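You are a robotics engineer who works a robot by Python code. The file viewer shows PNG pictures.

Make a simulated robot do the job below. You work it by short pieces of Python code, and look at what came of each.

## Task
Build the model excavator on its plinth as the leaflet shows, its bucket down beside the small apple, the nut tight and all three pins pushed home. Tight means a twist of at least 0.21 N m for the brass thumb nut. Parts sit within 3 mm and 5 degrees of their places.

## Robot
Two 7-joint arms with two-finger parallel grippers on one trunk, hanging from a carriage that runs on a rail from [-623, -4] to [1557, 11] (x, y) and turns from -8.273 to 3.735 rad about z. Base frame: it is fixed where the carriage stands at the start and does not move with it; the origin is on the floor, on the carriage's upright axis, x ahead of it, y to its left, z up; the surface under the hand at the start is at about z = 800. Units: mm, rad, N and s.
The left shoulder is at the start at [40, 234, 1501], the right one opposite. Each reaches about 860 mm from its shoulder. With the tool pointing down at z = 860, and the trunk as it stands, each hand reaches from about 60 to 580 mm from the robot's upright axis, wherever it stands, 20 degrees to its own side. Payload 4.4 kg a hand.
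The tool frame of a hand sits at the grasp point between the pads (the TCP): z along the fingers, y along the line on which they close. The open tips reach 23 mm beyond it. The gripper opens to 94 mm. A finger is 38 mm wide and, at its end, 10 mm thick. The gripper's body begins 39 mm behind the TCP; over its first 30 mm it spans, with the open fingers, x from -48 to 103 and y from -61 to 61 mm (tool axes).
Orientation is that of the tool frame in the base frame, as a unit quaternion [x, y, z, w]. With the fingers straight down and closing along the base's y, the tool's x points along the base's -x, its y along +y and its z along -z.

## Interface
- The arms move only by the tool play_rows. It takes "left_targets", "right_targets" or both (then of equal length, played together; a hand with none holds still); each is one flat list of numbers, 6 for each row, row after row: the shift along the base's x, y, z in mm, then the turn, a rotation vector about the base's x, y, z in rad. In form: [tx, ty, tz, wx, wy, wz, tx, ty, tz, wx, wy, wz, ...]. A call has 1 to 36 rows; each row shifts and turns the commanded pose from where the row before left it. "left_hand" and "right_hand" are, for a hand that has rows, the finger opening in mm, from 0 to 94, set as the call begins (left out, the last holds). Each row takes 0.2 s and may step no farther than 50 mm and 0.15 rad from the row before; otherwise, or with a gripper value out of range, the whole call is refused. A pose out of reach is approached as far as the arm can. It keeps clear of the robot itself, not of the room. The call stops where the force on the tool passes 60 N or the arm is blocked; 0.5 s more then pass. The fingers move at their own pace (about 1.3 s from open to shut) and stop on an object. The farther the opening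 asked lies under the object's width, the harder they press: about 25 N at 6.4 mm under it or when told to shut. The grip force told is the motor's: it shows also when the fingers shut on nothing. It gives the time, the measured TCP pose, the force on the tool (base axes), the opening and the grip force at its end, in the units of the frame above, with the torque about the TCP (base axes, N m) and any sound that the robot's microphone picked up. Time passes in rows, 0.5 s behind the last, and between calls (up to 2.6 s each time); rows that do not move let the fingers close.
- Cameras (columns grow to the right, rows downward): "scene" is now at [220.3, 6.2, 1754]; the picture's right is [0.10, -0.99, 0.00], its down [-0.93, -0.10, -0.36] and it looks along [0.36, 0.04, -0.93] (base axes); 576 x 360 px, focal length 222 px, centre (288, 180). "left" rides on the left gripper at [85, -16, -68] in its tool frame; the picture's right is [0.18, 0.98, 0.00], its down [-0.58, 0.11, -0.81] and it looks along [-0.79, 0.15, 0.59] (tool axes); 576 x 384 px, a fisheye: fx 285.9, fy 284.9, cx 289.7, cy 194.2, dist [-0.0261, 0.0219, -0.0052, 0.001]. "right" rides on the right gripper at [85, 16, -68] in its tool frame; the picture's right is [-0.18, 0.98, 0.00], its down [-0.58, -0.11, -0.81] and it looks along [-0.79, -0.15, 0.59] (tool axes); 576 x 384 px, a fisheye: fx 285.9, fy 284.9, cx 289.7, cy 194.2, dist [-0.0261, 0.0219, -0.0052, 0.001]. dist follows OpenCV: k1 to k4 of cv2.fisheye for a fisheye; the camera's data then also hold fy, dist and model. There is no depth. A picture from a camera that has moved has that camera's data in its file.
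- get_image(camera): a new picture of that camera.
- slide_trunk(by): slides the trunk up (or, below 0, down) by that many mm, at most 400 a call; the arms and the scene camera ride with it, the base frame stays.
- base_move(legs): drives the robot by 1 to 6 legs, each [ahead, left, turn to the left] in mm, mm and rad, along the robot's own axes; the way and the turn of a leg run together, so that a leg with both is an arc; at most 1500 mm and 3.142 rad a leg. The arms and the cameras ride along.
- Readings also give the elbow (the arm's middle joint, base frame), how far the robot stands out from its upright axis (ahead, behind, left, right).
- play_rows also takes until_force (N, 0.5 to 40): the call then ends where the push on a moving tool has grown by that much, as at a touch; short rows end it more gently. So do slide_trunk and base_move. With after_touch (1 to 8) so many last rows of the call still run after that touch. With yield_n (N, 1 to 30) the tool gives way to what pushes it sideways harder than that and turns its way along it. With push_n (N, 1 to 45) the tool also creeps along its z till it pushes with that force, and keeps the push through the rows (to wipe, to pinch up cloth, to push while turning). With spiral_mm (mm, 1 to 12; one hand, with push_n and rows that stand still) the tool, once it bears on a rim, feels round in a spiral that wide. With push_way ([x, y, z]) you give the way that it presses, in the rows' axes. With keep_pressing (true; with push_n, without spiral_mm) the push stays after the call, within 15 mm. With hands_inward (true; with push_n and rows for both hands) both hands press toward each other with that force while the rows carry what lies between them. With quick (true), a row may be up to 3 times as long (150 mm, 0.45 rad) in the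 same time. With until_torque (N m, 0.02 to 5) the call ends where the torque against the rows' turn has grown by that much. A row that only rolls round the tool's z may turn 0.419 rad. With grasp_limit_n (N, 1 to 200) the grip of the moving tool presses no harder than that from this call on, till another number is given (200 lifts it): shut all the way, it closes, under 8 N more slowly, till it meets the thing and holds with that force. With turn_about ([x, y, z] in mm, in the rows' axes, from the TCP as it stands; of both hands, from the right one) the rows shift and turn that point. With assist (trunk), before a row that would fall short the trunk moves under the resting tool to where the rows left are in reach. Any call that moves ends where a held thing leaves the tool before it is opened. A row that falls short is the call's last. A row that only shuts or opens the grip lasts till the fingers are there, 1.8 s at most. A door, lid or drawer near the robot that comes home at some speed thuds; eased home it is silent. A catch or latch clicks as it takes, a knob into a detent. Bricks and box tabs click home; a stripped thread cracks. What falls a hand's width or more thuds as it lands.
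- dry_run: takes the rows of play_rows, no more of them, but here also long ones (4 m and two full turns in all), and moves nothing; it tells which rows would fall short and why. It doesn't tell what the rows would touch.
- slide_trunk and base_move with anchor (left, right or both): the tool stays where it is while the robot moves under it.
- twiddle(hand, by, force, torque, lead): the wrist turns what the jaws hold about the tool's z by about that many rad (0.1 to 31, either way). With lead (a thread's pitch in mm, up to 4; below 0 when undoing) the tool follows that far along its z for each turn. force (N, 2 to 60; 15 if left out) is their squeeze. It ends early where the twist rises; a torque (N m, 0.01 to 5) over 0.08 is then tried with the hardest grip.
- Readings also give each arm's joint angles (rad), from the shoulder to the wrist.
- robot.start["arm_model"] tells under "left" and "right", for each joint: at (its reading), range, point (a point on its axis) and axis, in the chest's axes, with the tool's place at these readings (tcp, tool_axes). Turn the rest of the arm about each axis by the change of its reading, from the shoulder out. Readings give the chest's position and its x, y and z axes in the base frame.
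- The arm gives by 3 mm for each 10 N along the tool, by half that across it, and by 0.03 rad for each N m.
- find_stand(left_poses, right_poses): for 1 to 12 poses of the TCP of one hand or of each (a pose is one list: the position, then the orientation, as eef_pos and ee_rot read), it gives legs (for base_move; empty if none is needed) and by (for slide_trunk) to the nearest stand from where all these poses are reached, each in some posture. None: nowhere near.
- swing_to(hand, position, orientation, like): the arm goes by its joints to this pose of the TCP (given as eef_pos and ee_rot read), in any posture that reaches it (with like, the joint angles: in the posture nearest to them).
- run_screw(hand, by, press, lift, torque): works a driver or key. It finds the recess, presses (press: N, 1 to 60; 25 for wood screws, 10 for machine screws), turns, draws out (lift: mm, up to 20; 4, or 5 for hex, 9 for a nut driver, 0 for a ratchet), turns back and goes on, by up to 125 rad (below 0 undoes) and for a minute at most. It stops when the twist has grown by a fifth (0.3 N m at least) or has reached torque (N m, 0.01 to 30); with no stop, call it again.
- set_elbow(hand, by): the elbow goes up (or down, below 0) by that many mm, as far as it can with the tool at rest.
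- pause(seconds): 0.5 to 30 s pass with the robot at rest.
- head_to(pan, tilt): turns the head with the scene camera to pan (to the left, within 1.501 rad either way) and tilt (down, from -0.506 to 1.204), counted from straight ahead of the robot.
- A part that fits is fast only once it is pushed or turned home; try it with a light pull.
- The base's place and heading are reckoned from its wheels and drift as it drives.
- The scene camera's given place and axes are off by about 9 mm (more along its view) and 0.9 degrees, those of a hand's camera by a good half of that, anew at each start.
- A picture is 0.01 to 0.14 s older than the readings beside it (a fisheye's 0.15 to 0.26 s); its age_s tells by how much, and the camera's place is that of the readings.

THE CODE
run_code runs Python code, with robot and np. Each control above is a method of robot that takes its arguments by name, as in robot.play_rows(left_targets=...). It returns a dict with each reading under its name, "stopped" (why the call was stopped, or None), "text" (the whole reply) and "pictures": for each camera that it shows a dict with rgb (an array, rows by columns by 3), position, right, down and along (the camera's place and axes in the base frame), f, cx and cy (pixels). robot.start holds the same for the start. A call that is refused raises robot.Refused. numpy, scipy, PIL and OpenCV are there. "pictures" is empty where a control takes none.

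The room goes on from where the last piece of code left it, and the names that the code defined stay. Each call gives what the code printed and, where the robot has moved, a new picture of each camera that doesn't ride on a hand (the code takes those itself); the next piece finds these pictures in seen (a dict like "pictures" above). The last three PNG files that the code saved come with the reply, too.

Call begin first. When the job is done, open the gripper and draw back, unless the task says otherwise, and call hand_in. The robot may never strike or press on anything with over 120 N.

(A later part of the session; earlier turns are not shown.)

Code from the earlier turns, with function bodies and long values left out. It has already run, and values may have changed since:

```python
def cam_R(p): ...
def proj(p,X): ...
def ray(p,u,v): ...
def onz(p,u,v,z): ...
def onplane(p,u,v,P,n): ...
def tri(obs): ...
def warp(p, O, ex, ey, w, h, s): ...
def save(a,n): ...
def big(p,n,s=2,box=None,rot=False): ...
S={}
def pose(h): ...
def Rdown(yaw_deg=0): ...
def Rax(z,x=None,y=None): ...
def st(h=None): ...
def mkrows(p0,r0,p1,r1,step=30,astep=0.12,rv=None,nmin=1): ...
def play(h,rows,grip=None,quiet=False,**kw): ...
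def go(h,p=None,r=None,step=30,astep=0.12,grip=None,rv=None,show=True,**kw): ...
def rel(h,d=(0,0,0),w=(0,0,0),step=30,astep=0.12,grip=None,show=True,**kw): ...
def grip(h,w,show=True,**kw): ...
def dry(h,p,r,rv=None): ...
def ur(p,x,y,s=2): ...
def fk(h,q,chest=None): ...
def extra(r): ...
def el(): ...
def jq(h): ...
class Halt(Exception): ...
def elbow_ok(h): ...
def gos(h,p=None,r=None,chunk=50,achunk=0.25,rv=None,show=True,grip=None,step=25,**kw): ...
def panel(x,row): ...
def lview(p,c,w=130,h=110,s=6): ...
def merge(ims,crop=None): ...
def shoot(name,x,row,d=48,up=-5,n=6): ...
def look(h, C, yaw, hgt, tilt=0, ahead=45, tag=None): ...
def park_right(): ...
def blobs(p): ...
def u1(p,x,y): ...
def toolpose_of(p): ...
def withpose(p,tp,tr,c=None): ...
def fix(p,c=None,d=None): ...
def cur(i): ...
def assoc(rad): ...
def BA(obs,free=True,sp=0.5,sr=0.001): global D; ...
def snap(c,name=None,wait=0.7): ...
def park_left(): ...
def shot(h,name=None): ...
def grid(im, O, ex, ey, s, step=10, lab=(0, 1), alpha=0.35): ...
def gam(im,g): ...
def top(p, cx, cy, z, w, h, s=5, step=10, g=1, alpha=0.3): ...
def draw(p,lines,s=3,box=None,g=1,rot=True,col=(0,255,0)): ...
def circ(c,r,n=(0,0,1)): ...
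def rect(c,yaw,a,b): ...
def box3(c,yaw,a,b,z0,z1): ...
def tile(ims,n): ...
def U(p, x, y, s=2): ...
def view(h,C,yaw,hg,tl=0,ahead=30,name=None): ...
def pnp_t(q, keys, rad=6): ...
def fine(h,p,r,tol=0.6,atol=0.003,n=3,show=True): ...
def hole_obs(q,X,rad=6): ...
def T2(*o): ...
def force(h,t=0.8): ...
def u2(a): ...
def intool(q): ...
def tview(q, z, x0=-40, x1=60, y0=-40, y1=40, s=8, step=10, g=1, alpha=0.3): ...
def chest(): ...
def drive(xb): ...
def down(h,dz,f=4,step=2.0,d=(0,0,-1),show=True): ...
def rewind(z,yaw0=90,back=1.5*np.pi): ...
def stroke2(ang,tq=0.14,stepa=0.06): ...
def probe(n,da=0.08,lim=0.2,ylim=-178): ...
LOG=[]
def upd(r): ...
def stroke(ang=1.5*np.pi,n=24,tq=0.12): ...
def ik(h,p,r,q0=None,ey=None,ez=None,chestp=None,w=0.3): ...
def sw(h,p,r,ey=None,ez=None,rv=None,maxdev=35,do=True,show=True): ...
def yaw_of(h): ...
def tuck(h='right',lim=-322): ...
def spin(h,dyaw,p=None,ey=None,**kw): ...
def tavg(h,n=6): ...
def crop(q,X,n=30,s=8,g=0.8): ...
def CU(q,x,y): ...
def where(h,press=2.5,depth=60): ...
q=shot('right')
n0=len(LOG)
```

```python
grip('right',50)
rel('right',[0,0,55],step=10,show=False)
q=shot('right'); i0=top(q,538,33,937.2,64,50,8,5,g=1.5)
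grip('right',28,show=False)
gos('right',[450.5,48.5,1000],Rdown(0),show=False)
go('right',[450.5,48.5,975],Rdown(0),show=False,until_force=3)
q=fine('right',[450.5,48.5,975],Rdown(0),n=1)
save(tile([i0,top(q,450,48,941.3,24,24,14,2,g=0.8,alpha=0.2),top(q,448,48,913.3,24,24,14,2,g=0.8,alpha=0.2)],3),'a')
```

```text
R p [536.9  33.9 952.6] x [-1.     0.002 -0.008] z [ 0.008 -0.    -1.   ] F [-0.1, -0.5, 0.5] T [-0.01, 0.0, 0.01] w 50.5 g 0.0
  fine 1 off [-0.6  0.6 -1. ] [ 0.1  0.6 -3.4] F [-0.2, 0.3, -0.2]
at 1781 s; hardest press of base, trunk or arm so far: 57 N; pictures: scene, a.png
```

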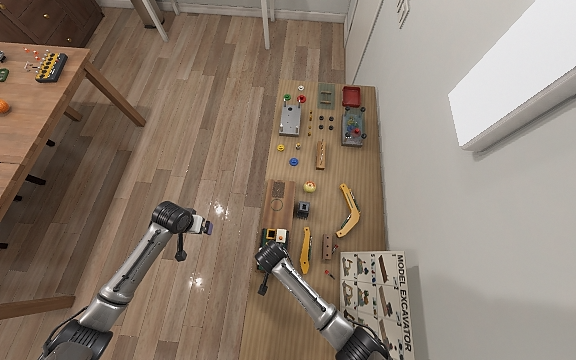

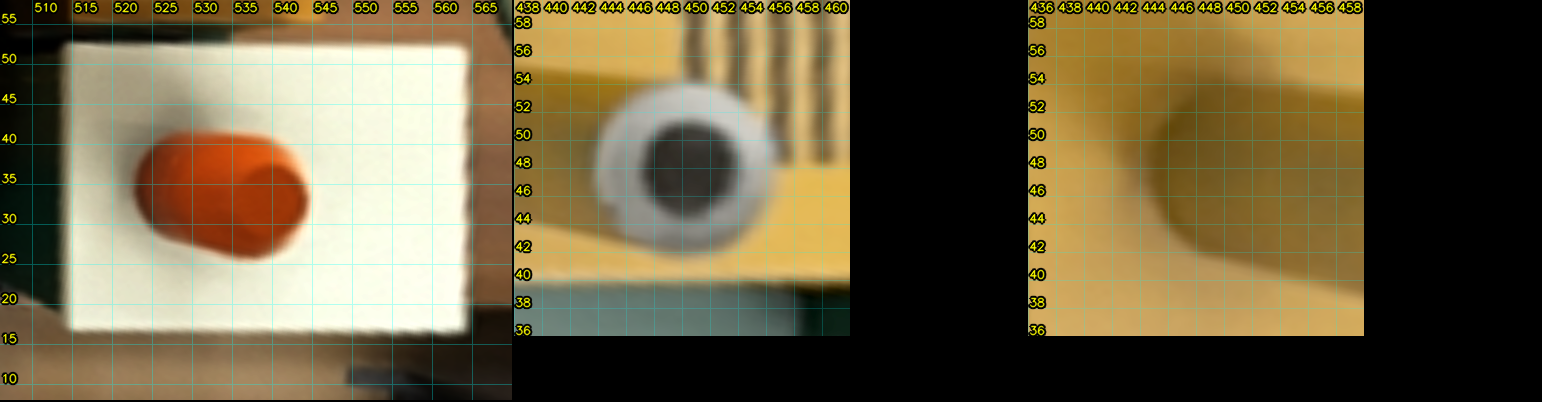

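View /workdir/runs/start0/p10.png

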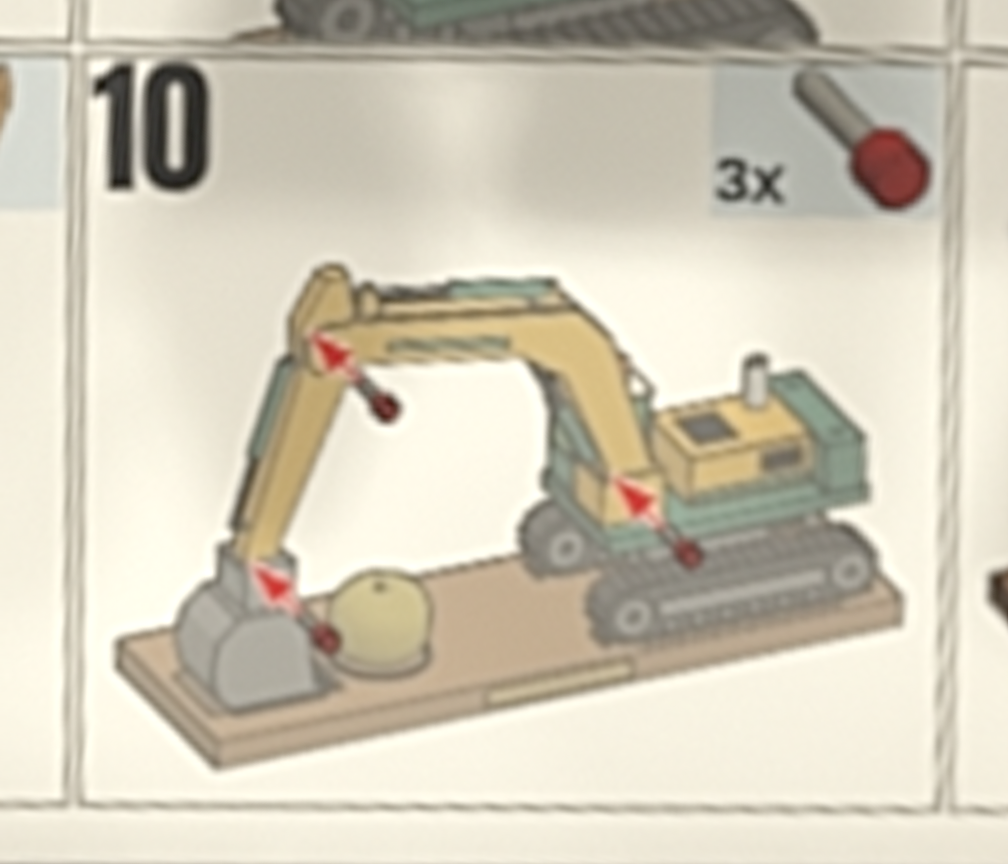

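View /workdir/runs/start0/p11.png

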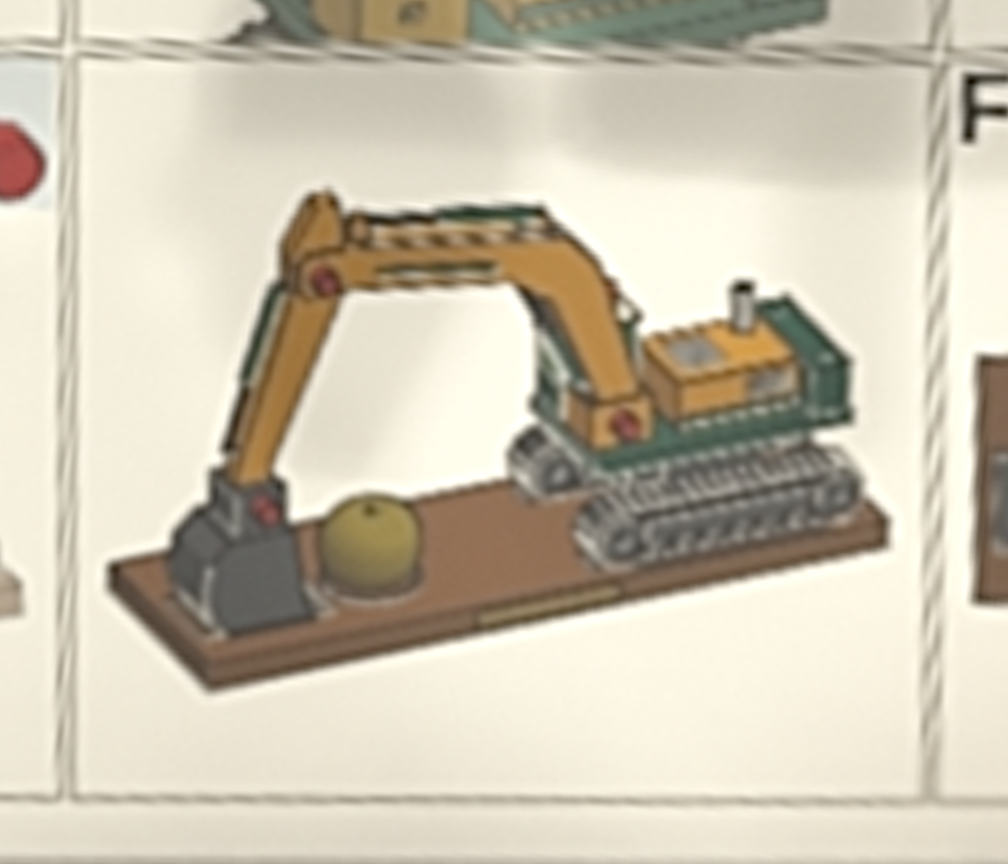

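View /workdir/runs/start0/p12.png

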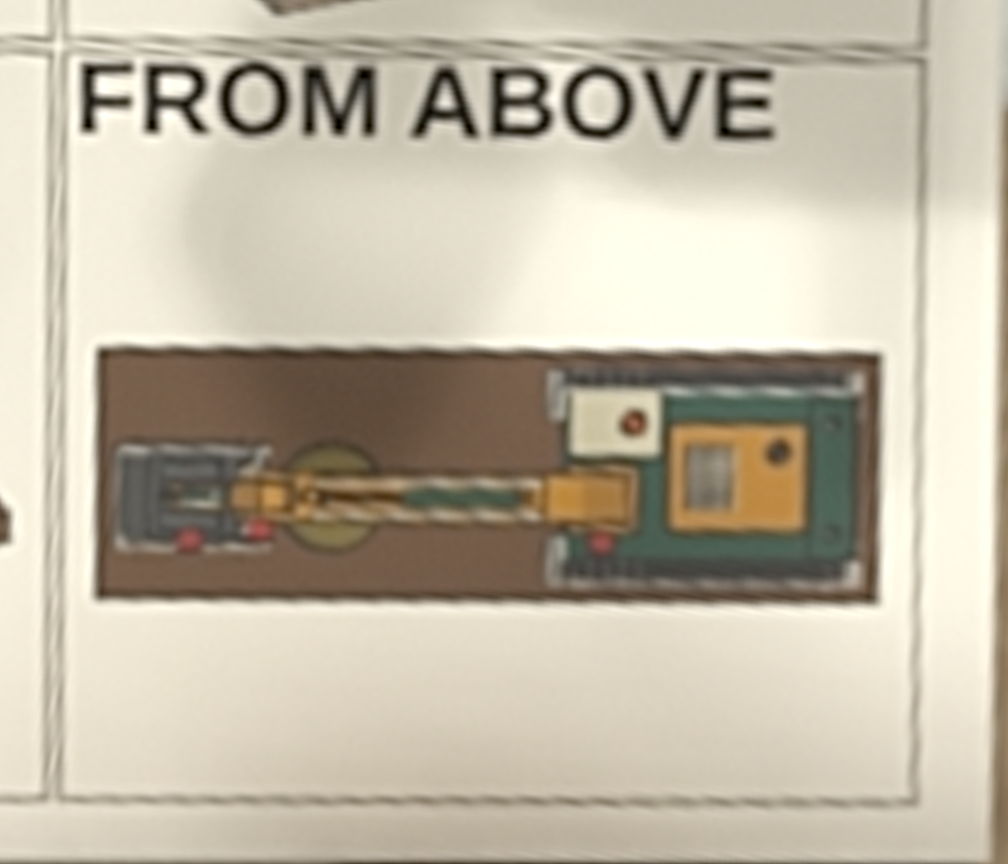

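View /workdir/runs/start0/p8.png

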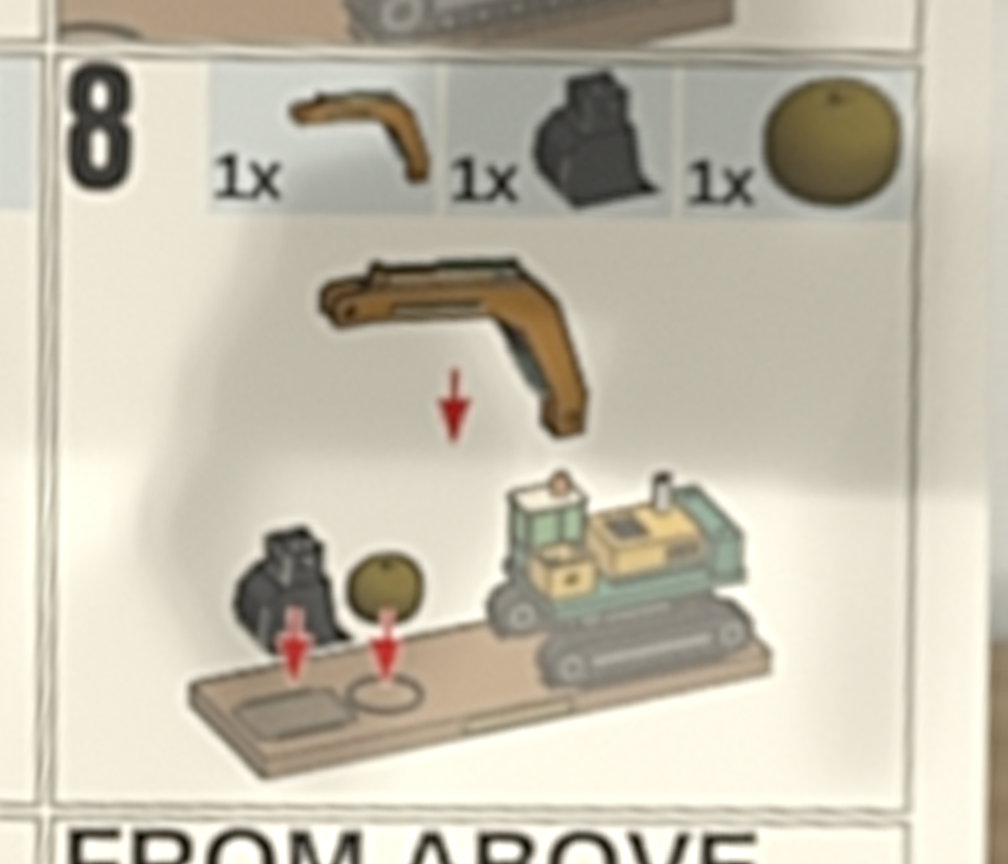

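View /workdir/runs/start0/p9.png

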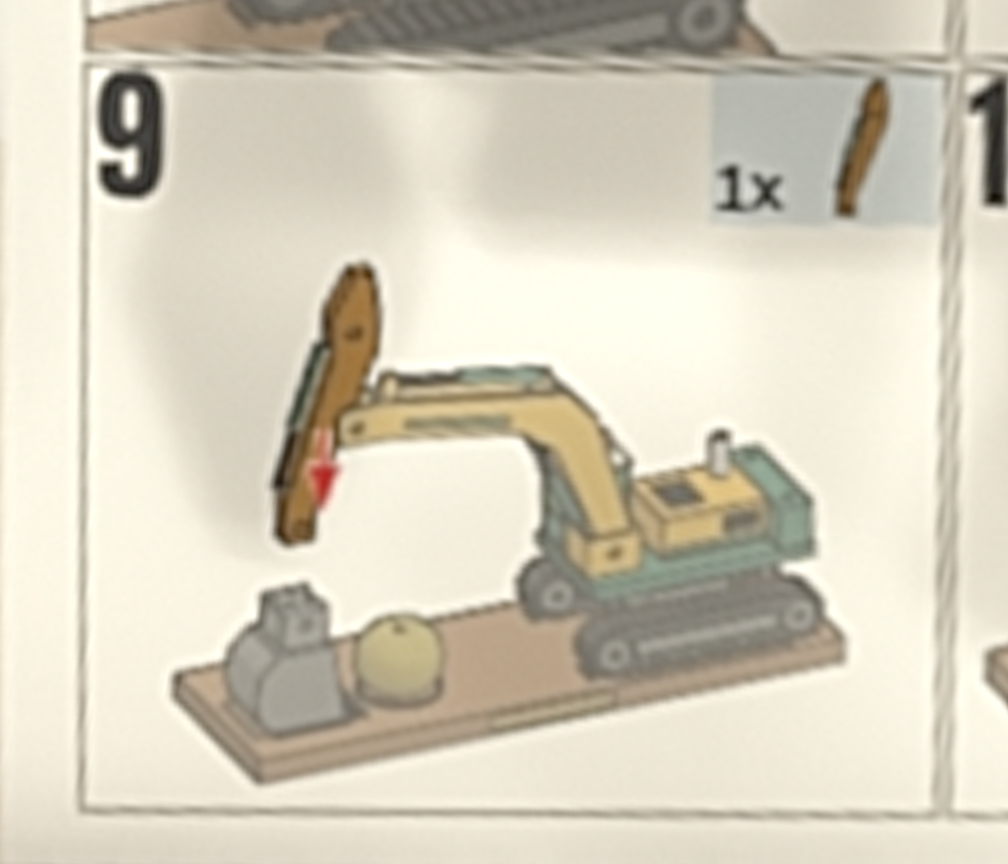

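```python
st(); el()
gos('right',[450,30,1060],Rdown(0),grip=60,grasp_limit_n=200)
p=snap('scene'); big(p,'a',2)
print(S['head pan, tilt'] if 'head pan, tilt' in S else [k for k in S])
```

```text
L p [ 521.   333.5 1051.5] x [-1.    -0.004 -0.004] z [ 0.004  0.004 -1.   ] F [-0.6, 0.7, -0.2] T [-0.02, 0.0, -0.03] w 94.0 g 0.0
R p [450.3  49.2 973.8] x [-1.     0.002  0.   ] z [ 0.  0. -1.] F [-0.2, 0.3, -0.2] T [-0.03, 0.02, -0.01] w 28.7 g 0.0
   elbows L [212.6, 430.0, 1250.1] R [246.8, -193.1, 1200.7] chest [191.3, 1.7, 1571.5] base [190.1, 1.9, -0.007]
R p [ 452.    29.  1059.9] x [-1.     0.006  0.   ] z [ 0.  0. -1.] F [0.1, -0.1, 0.0] T [0.01, -0.01, 0.03] w 59.6 g 0.0
   elbows L [212.6, 430.0, 1250.1] R [238.9, -217.8, 1197.0] chest [191.3, 1.7, 1571.9] base [190.1, 2.0, -0.007]
[0.103, 1.201]
at 1783 s; hardest press of base, trunk or arm so far: 57 N; pictures: scene, a.png
```

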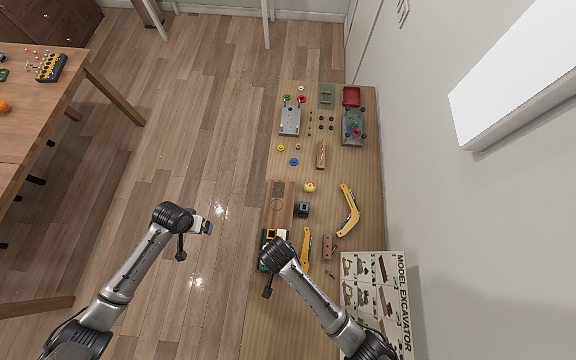

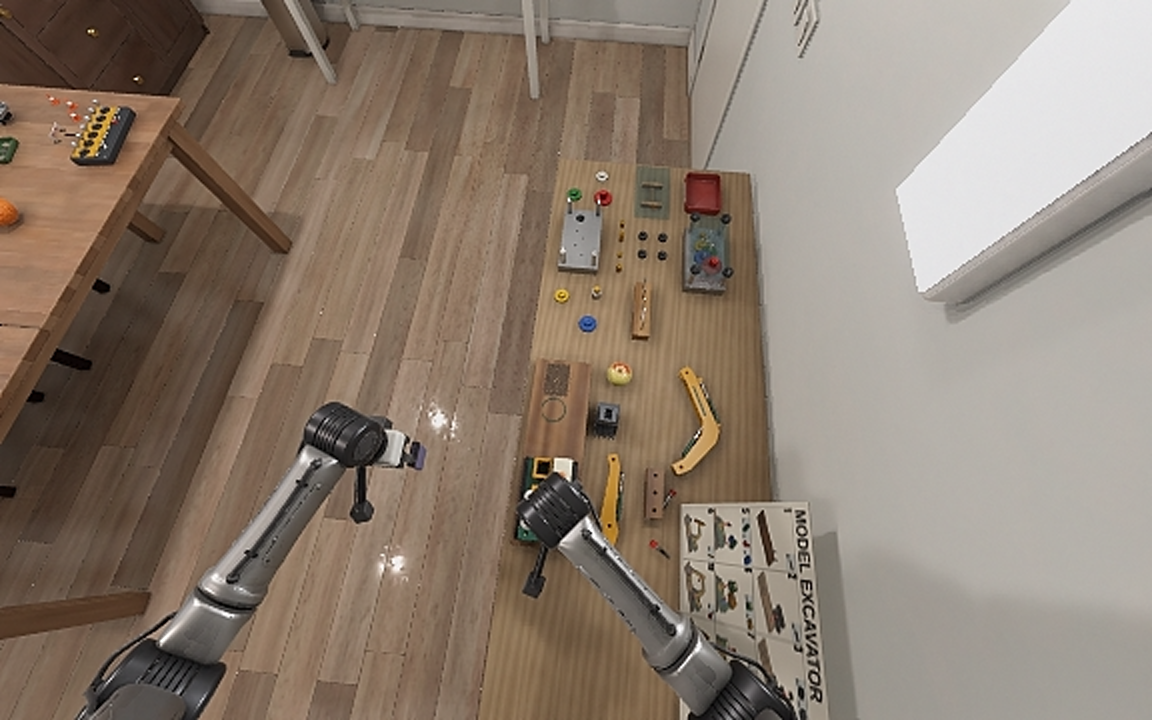

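```python
pA=snap('scene')
print({k:S[k] for k in S if 'stands' in k})
drive(290)
pB=snap('scene'); big(pB,'a',2)
for u,v in [(448.5,95),(462,149),(472,152)]:
    print(onplane(pA,u,v,[0,-455,0],[0,1,0]).round(0), onplane(pA,u,v,[0,-350,0],[0,1,0]).round(0))
print(pA['position'],pB['position'])
```

```text
{'stands out': [377.0, 94.0, 507.0, 306.0]}
   elbows L [311.1, 428.5, 1250.9] R [338.6, -219.7, 1195.8] chest [288.8, 1.2, 1573.1] base [289.2, 3.3, -0.011]
[ 963. -455. 1267.] [ 837. -350. 1394.]
[ 764. -455. 1274.] [ 683. -350. 1400.]
[ 738. -455. 1303.] [ 663. -350. 1423.]
[ 410.4    5.7 1826.1] [ 509.5    6.6 1826.1]
at 1786 s; hardest press of base, trunk or arm so far: 57 N; pictures: scene, a.png
```

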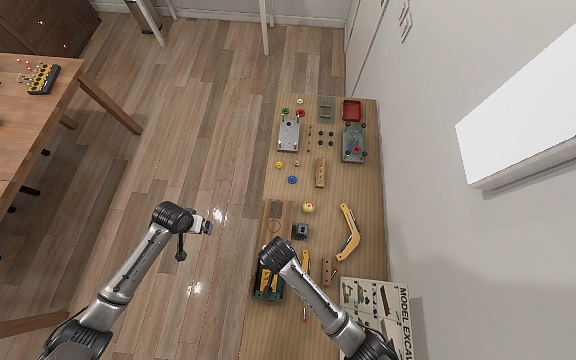

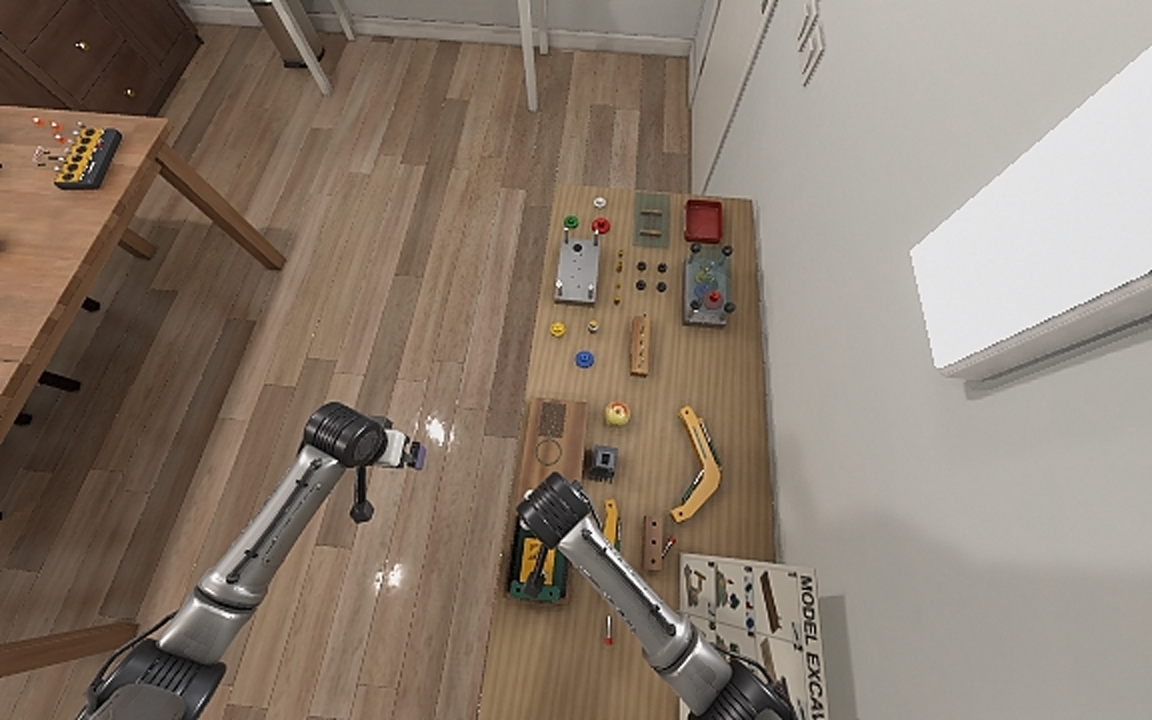

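```python
print(T2((pA,448,95),(pB,455.5,125)), T2((pA,461,148),(pB,468.5,185)),T2((pA,473,152),(pB,482.5,190)))
el(); jq('right')
```

```text
[ 892.4  -395.4  1338.6     0.68] [ 728.1  -402.5  1333.1     0.83] [ 715.4  -425.7  1339.7     0.07]
   elbows L [308.3, 429.0, 1250.5] R [339.6, -218.7, 1197.8] chest [289.2, 1.1, 1573.1] base [289.7, 3.3, -0.011]
   q right [-0.023, 0.024, -0.873, 1.775, 0.0, -1.742, 0.866]
at 1786 s; hardest press of base, trunk or arm so far: 57 N; pictures: none, as the robot has not moved
```

```python
drive(370)
gos('right',[630,-100,1060],Rdown(0),grip=94,show=False)
V={}
V['b1']=view('right',[670,-250,810],0,200,tl=0,ahead=10); el(); st('right')
big(V['b1'],'a',2,rot=True)
save(top(V['b1'],670,-230,822,300,240,s=4,step=20),'b')
```

```text
elbows L [389.9, 429.2, 1251.1] R [417.9, -218.5, 1198.3] chest [368.9, 1.7, 1571.2] base [369.4, 2.7, -0.01]
   elbows L [388.9, 430.9, 1247.4] R [334.4, -270.4, 1206.8] chest [368.0, 3.5, 1572.0] base [369.8, 2.7, -0.01]
R p [ 659.  -247.6 1007.9] x [-1.    -0.     0.004] z [-0.004  0.004 -1.   ] F [-0.4, 0.0, -0.1] T [0.01, 0.03, 0.0] w 93.8 g 0.0
at 1797 s; hardest press of base, trunk or arm so far: 57 N; pictures: scene, a.png, b.png
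```

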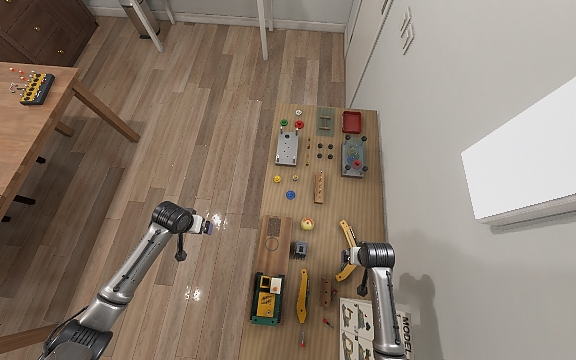

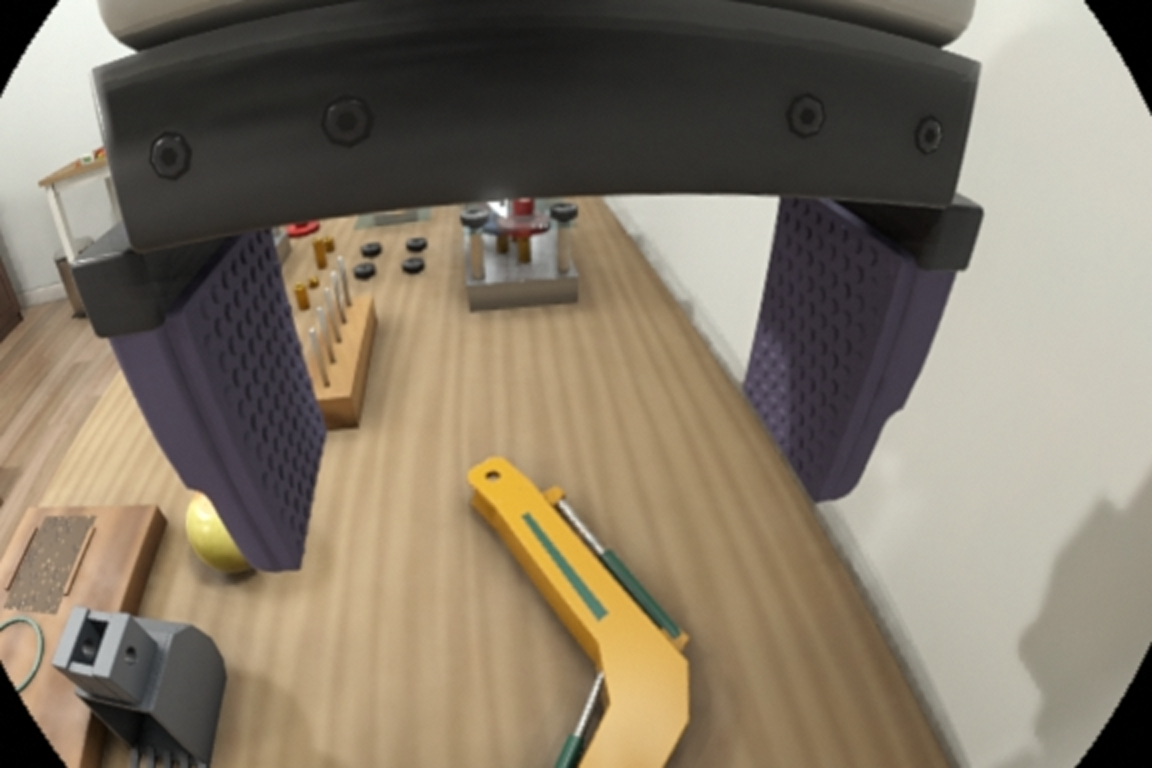

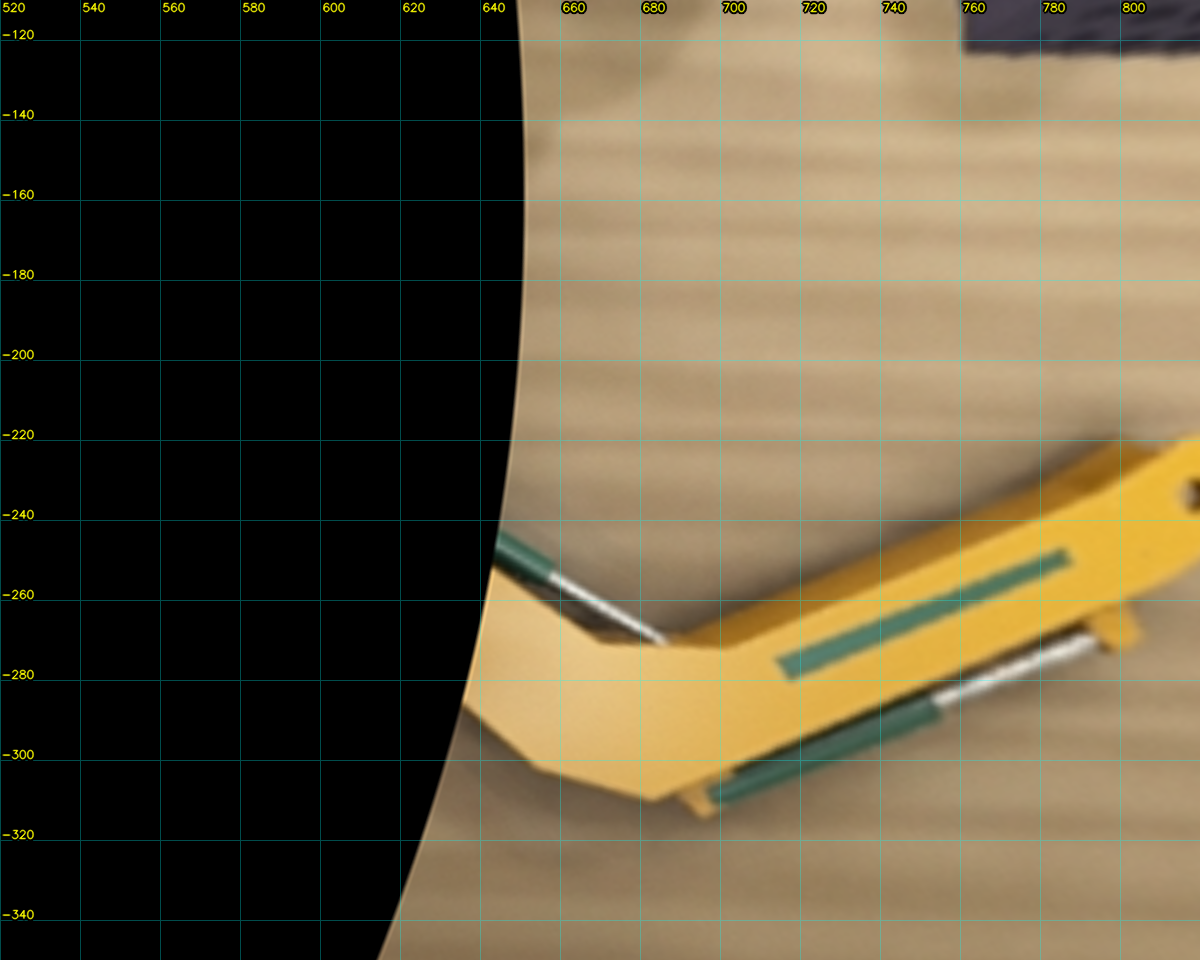

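```python
V['b2']=view('right',[680,-240,815],0,170,tl=25,ahead=50); el(); st('right')
V['b3']=view('right',[610,-190,815],0,150,tl=25,ahead=50); el(); st('right')
big(V['b2'],'a',2,rot=True); big(V['b3'],'b',2,rot=True)
```

```text
elbows L [388.9, 430.9, 1247.4] R [453.3, -259.7, 1198.9] chest [368.0, 3.5, 1572.0] base [369.8, 2.7, -0.01]
R p [ 706.8 -237.6  990. ] x [-0.906  0.005  0.424] z [-0.424 -0.005 -0.906] F [-0.6, 0.3, -0.6] T [-0.01, -0.02, -0.01] w 93.8 g 0.2
   elbows L [388.9, 430.9, 1247.4] R [384.0, -233.0, 1197.0] chest [368.0, 3.5, 1572.0] base [369.8, 2.7, -0.01]
R p [ 628.3 -189.6  972.8] x [-0.905 -0.002  0.425] z [-0.425  0.002 -0.905] F [0.0, 0.2, 0.1] T [-0.01, 0.0, -0.01] w 93.8 g 0.1
at 1802 s; hardest press of base, trunk or arm so far: 57 N; pictures: scene, a.png, b.png
```

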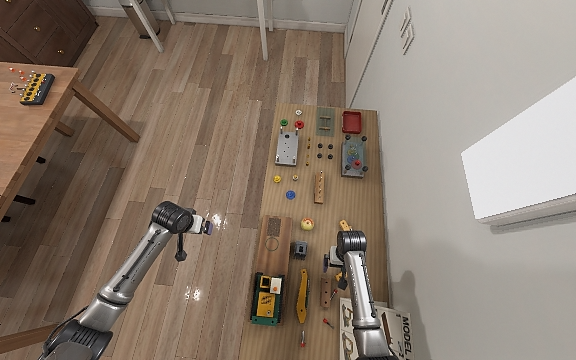

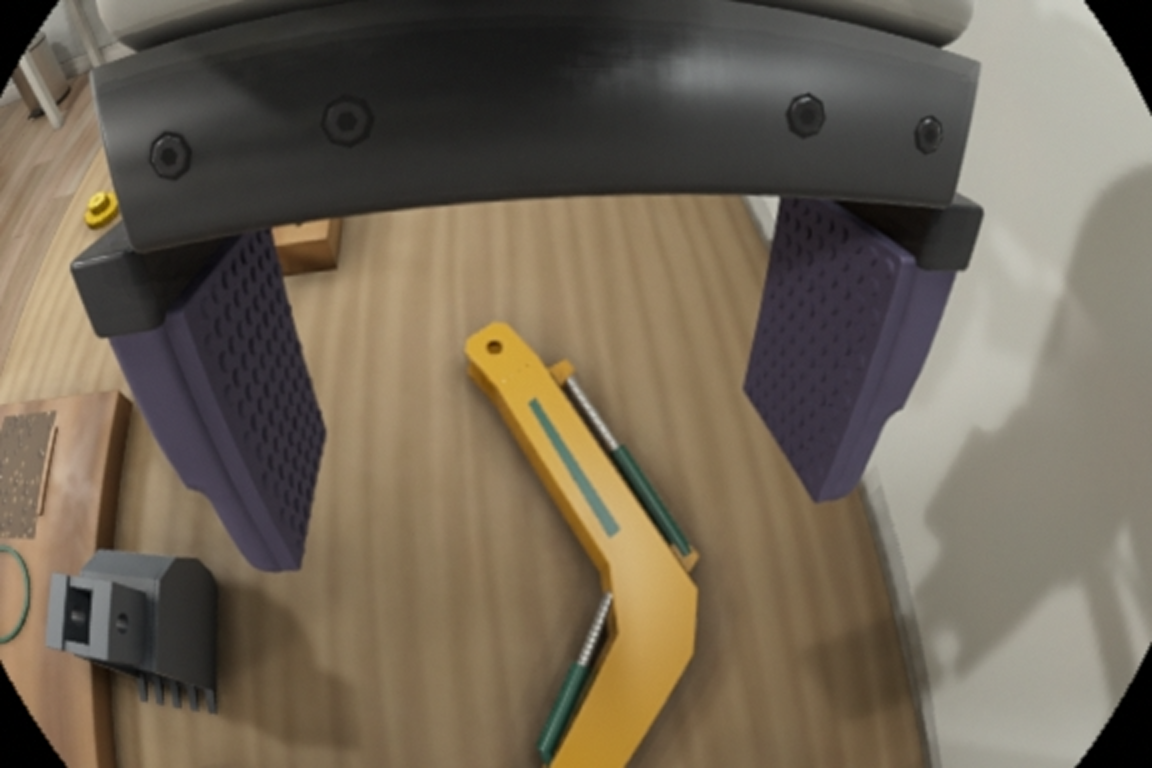

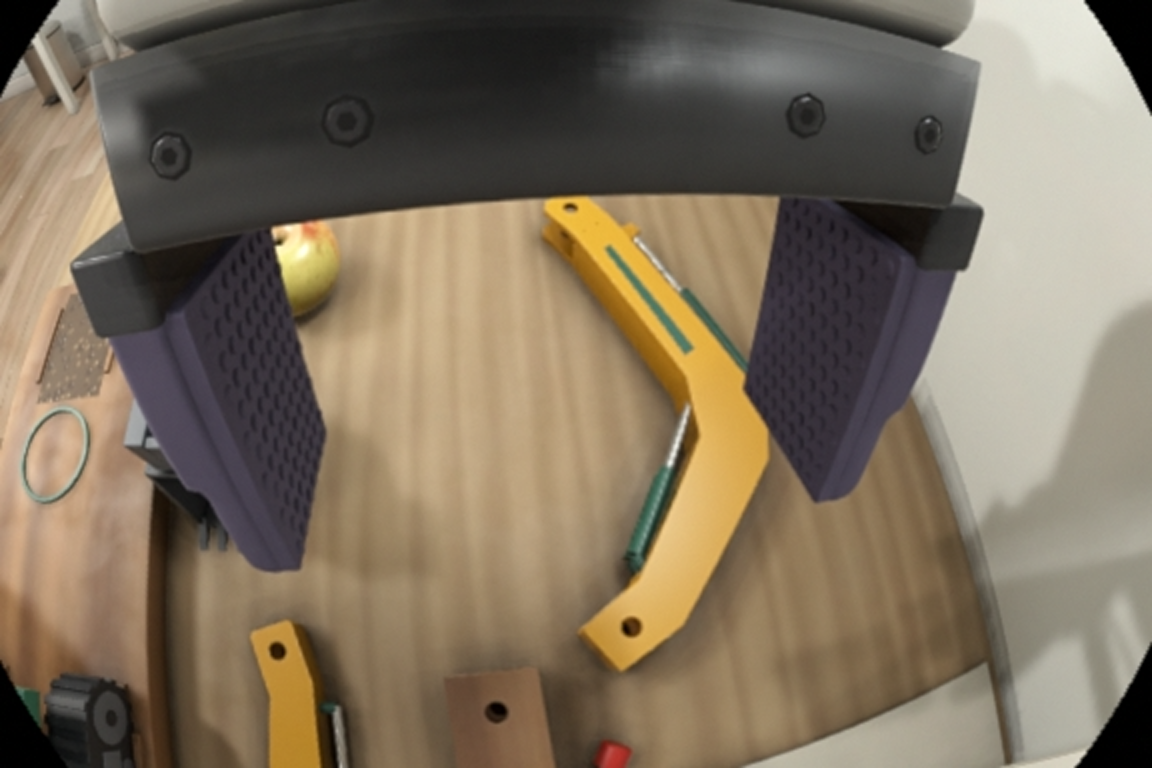

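```python
V['b4']=view('right',[590,-240,820],0,100,tl=25,ahead=30); el(); st('right')
V['b5']=view('right',[790,-210,820],0,90,tl=10,ahead=60); el(); st('right')
big(V['b4'],'a',2,rot=True); big(V['b5'],'b',2,rot=True)
print(T2(U(V['b1'],492,475),U(V['b2'],494,347),U(V['b3'],570,208)))
```

```text
elbows L [388.9, 430.9, 1247.4] R [375.3, -263.4, 1201.2] chest [368.0, 3.5, 1572.0] base [369.8, 2.7, -0.01]
R p [ 605.4 -242.6  925.3] x [-0.905 -0.     0.425] z [-0.425 -0.008 -0.905] F [-0.1, 0.5, 0.2] T [0.01, 0.01, -0.02] w 93.8 g 0.0
   elbows L [388.9, 430.9, 1247.4] R [473.1, -239.4, 1203.2] chest [368.0, 3.5, 1572.0] base [369.8, 2.7, -0.01]
R p [ 747.6 -210.4  917.3] x [-0.986  0.002  0.169] z [-0.169 -0.002 -0.986] F [-0.7, 0.3, -0.2] T [-0.03, -0.02, 0.02] w 93.8 g 0.0
[ 816.   -233.6   825.6     0.22]
at 1807 s; hardest press of base, trunk or arm so far: 57 N; pictures: scene, a.png, b.png
```

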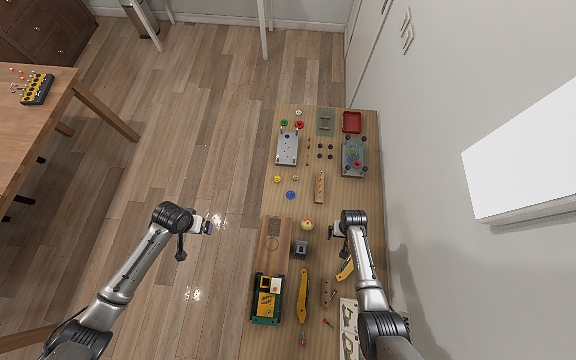

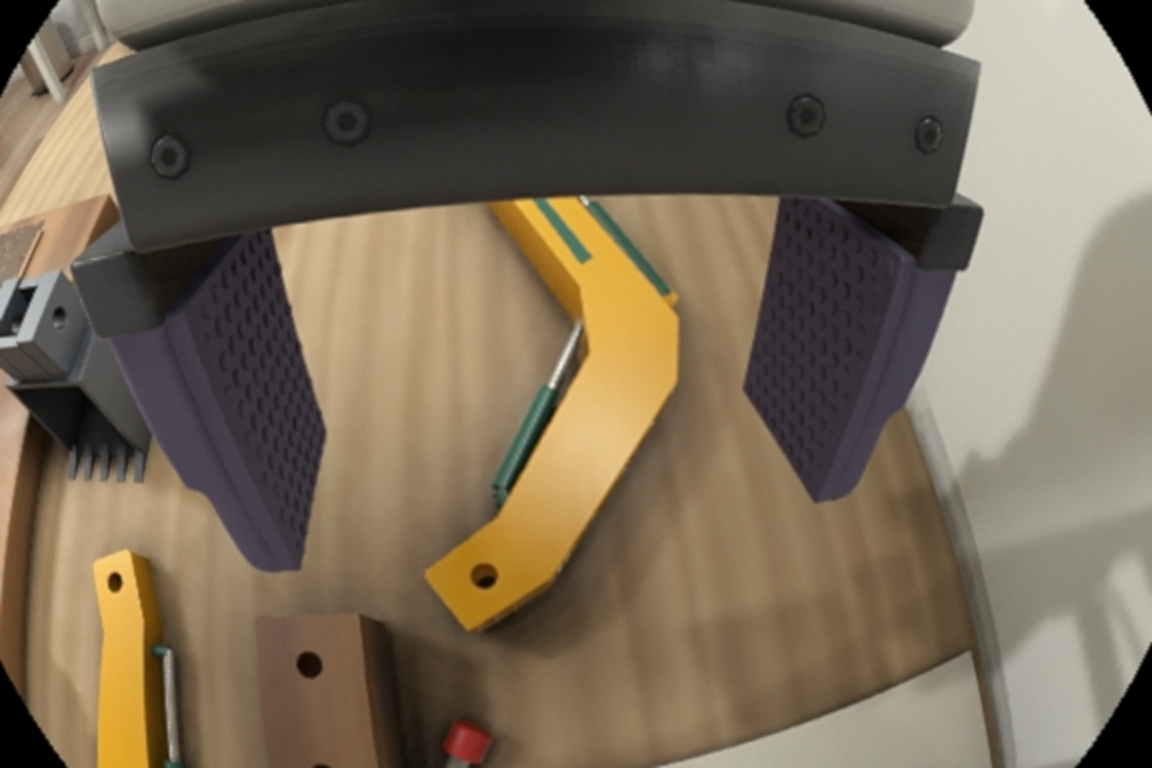

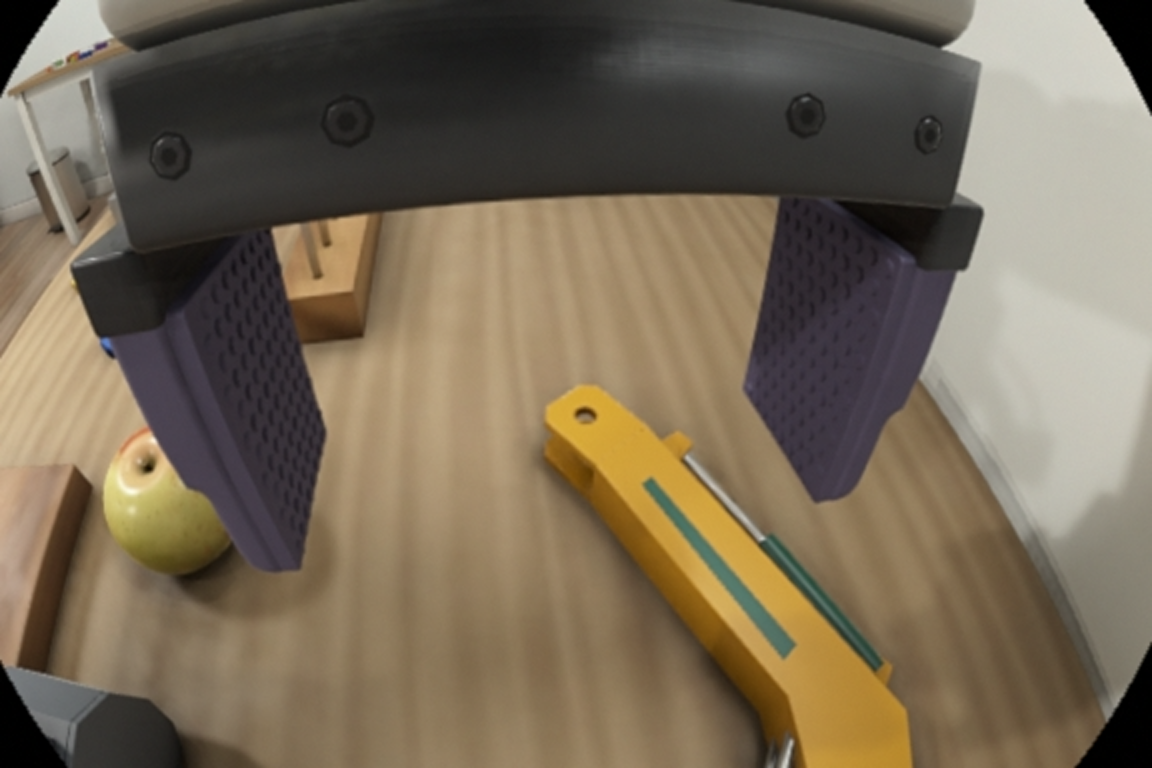

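```python
print('fork hole',T2(U(V['b1'],492,475),U(V['b2'],494,347),U(V['b3'],570,208),U(V['b5'],585,414)))
print('foot hole',T2(U(V['b3'],631,627),U(V['b4'],484,575)))
print('foot c1',T2(U(V['b3'],579,631),U(V['b4'],425,573)),'c2',T2(U(V['b3'],621,671),U(V['b4'],471,632)))
print('stripe end',T2(U(V['b1'],603,615),U(V['b2'],616,533),U(V['b3'],689,351),U(V['b4'],586,259),U(V['b5'],789,652)))
print('stripe end2',T2(U(V['b1'],526,515),U(V['b2'],533,401),U(V['b3'],609,247),U(V['b5'],647,481)))
print('stick narrow hole',T2(U(V['b3'],277,651),U(V['b4'],115,582)),'block hole',T2(U(V['b3'],496,712),U(V['b4'],309,664)))
save(top(V['b4'],630,-255,825,140,140,s=7,step=10),'a')
save(top(V['b2'],750,-265,825,180,120,s=6,step=10),'b')
save(top(V['b5'],790,-250,825,100,80,s=10,step=10),'c')
```

```text
fork hole [ 815.5  -233.7   826.2     0.35]
foot hole [ 590.9  -223.9   822.4     0.31]
foot c1 [ 593.6  -203.7   817.4     0.98] c2 [ 573.   -217.3   818.      0.04]
stripe end [ 713.6  -277.    826.6     0.85]
stripe end2 [ 783.   -249.5   826.1     0.63]
stick narrow hole [593.5  -72.4  812.9    0.09] block hole [ 564.5 -166.   831.3    0.1]
at 1807 s; hardest press of base, trunk or arm so far: 57 N; pictures: a.png, b.png, c.png
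```

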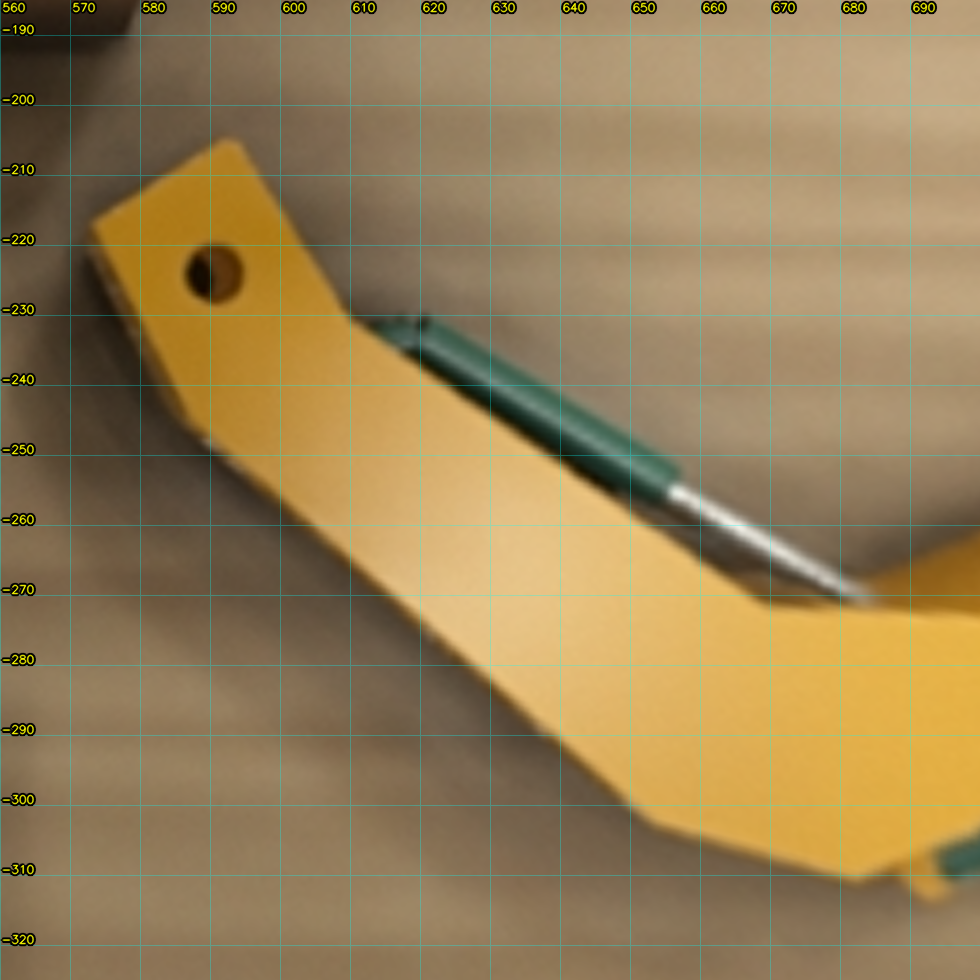

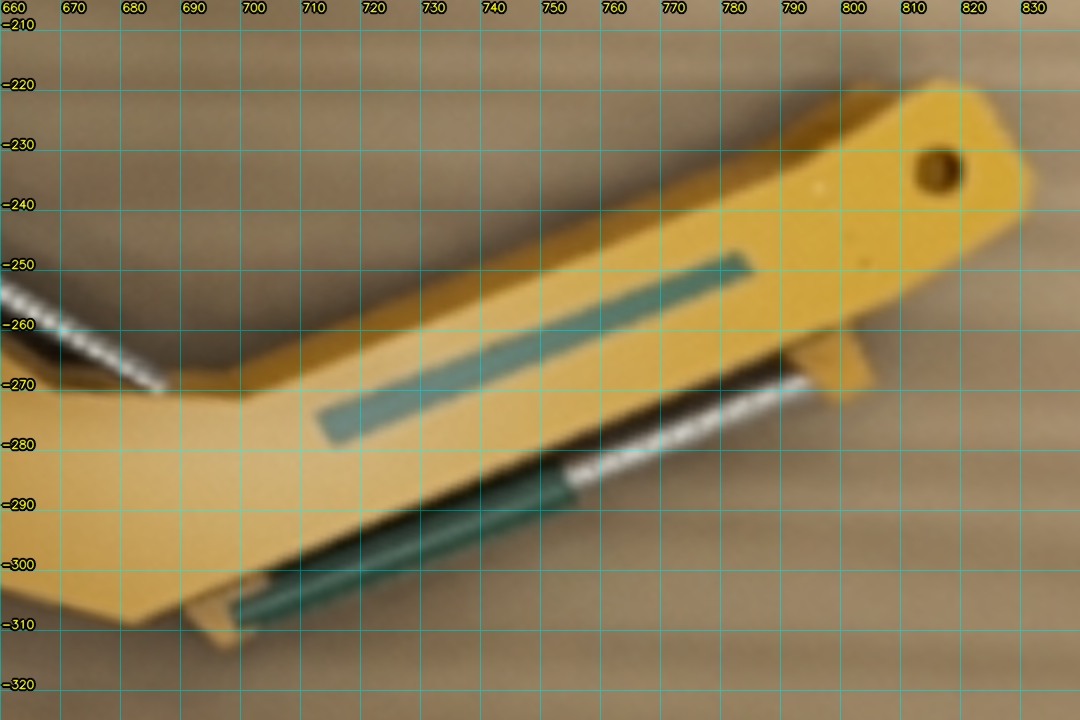

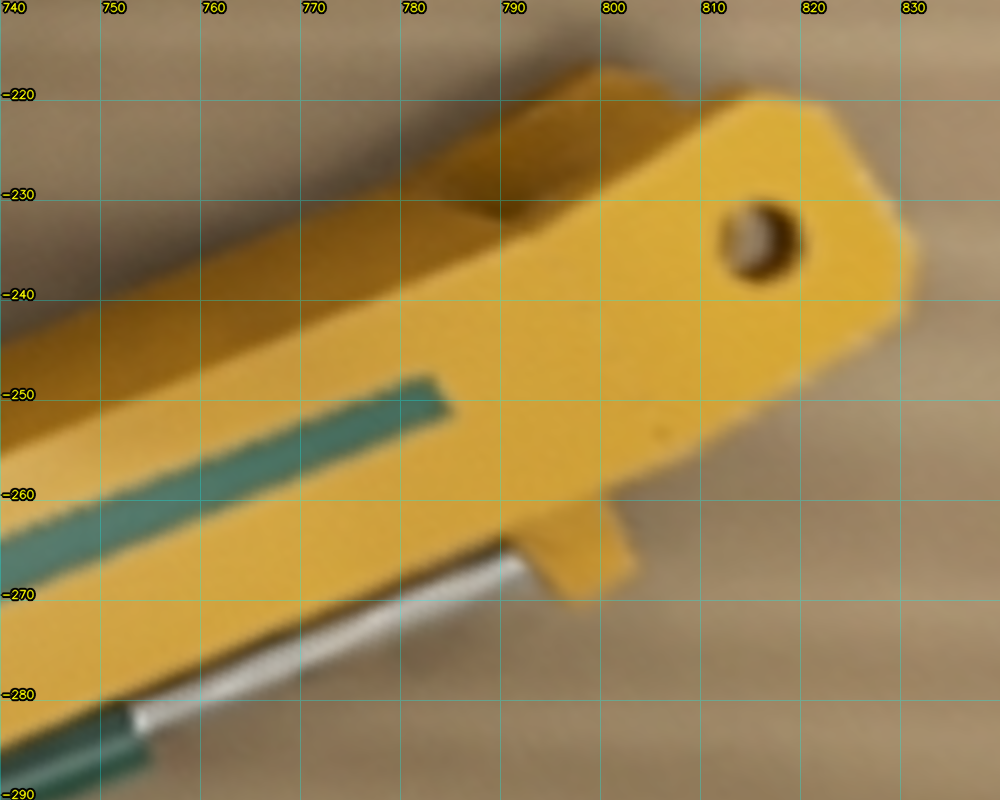

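```python
gos('right',[720,-150,1020],Rdown(0),show=False)
drive(430)
V['k1']=view('right',[690,-55,850],0,120,tl=25,ahead=30); el(); st('right')
V['k2']=view('right',[750,-60,850],0,120,tl=25,ahead=0); el(); st('right')
V['k3']=view('right',[740,75,820],0,150,tl=25,ahead=20); el(); st('right')
big(V['k1'],'a',2,rot=True); big(V['k2'],'b',2,rot=True); big(V['k3'],'c',2,rot=True)
```

```text
elbows L [450.6, 431.5, 1253.0] R [459.4, -216.8, 1200.4] chest [428.3, 3.0, 1571.2] base [428.7, 3.5, -0.01]
   elbows L [450.6, 431.5, 1253.0] R [483.8, -158.0, 1204.8] chest [429.7, 3.8, 1573.0] base [429.0, 3.5, -0.01]
R p [713.6 -56.  969.7] x [-0.905 -0.008  0.425] z [-0.425  0.    -0.905] F [-0.1, -0.4, -0.2] T [0.0, -0.03, 0.03] w 93.8 g 0.0
   elbows L [450.6, 431.5, 1253.0] R [581.8, -163.3, 1222.4] chest [429.7, 3.8, 1572.6] base [429.0, 3.5, -0.01]
R p [799.9 -58.9 956.5] x [-0.909  0.003  0.416] z [-0.416 -0.003 -0.909] F [-0.2, -0.5, -0.4] T [0.01, -0.02, 0.0] w 93.8 g 0.1
   elbows L [446.6, 430.4, 1249.2] R [661.3, -144.8, 1261.1] chest [429.4, 2.5, 1570.9] base [429.0, 3.5, -0.01]
R p [784.6  73.8 963.6] x [-0.908 -0.003  0.418] z [-0.418  0.005 -0.908] F [0.2, 0.0, -0.7] T [0.03, -0.04, -0.01] w 93.8 g 0.1
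at 1821 s; hardest press of base, trunk or arm so far: 57 N; pictures: scene, a.png, b.png, c.png
```

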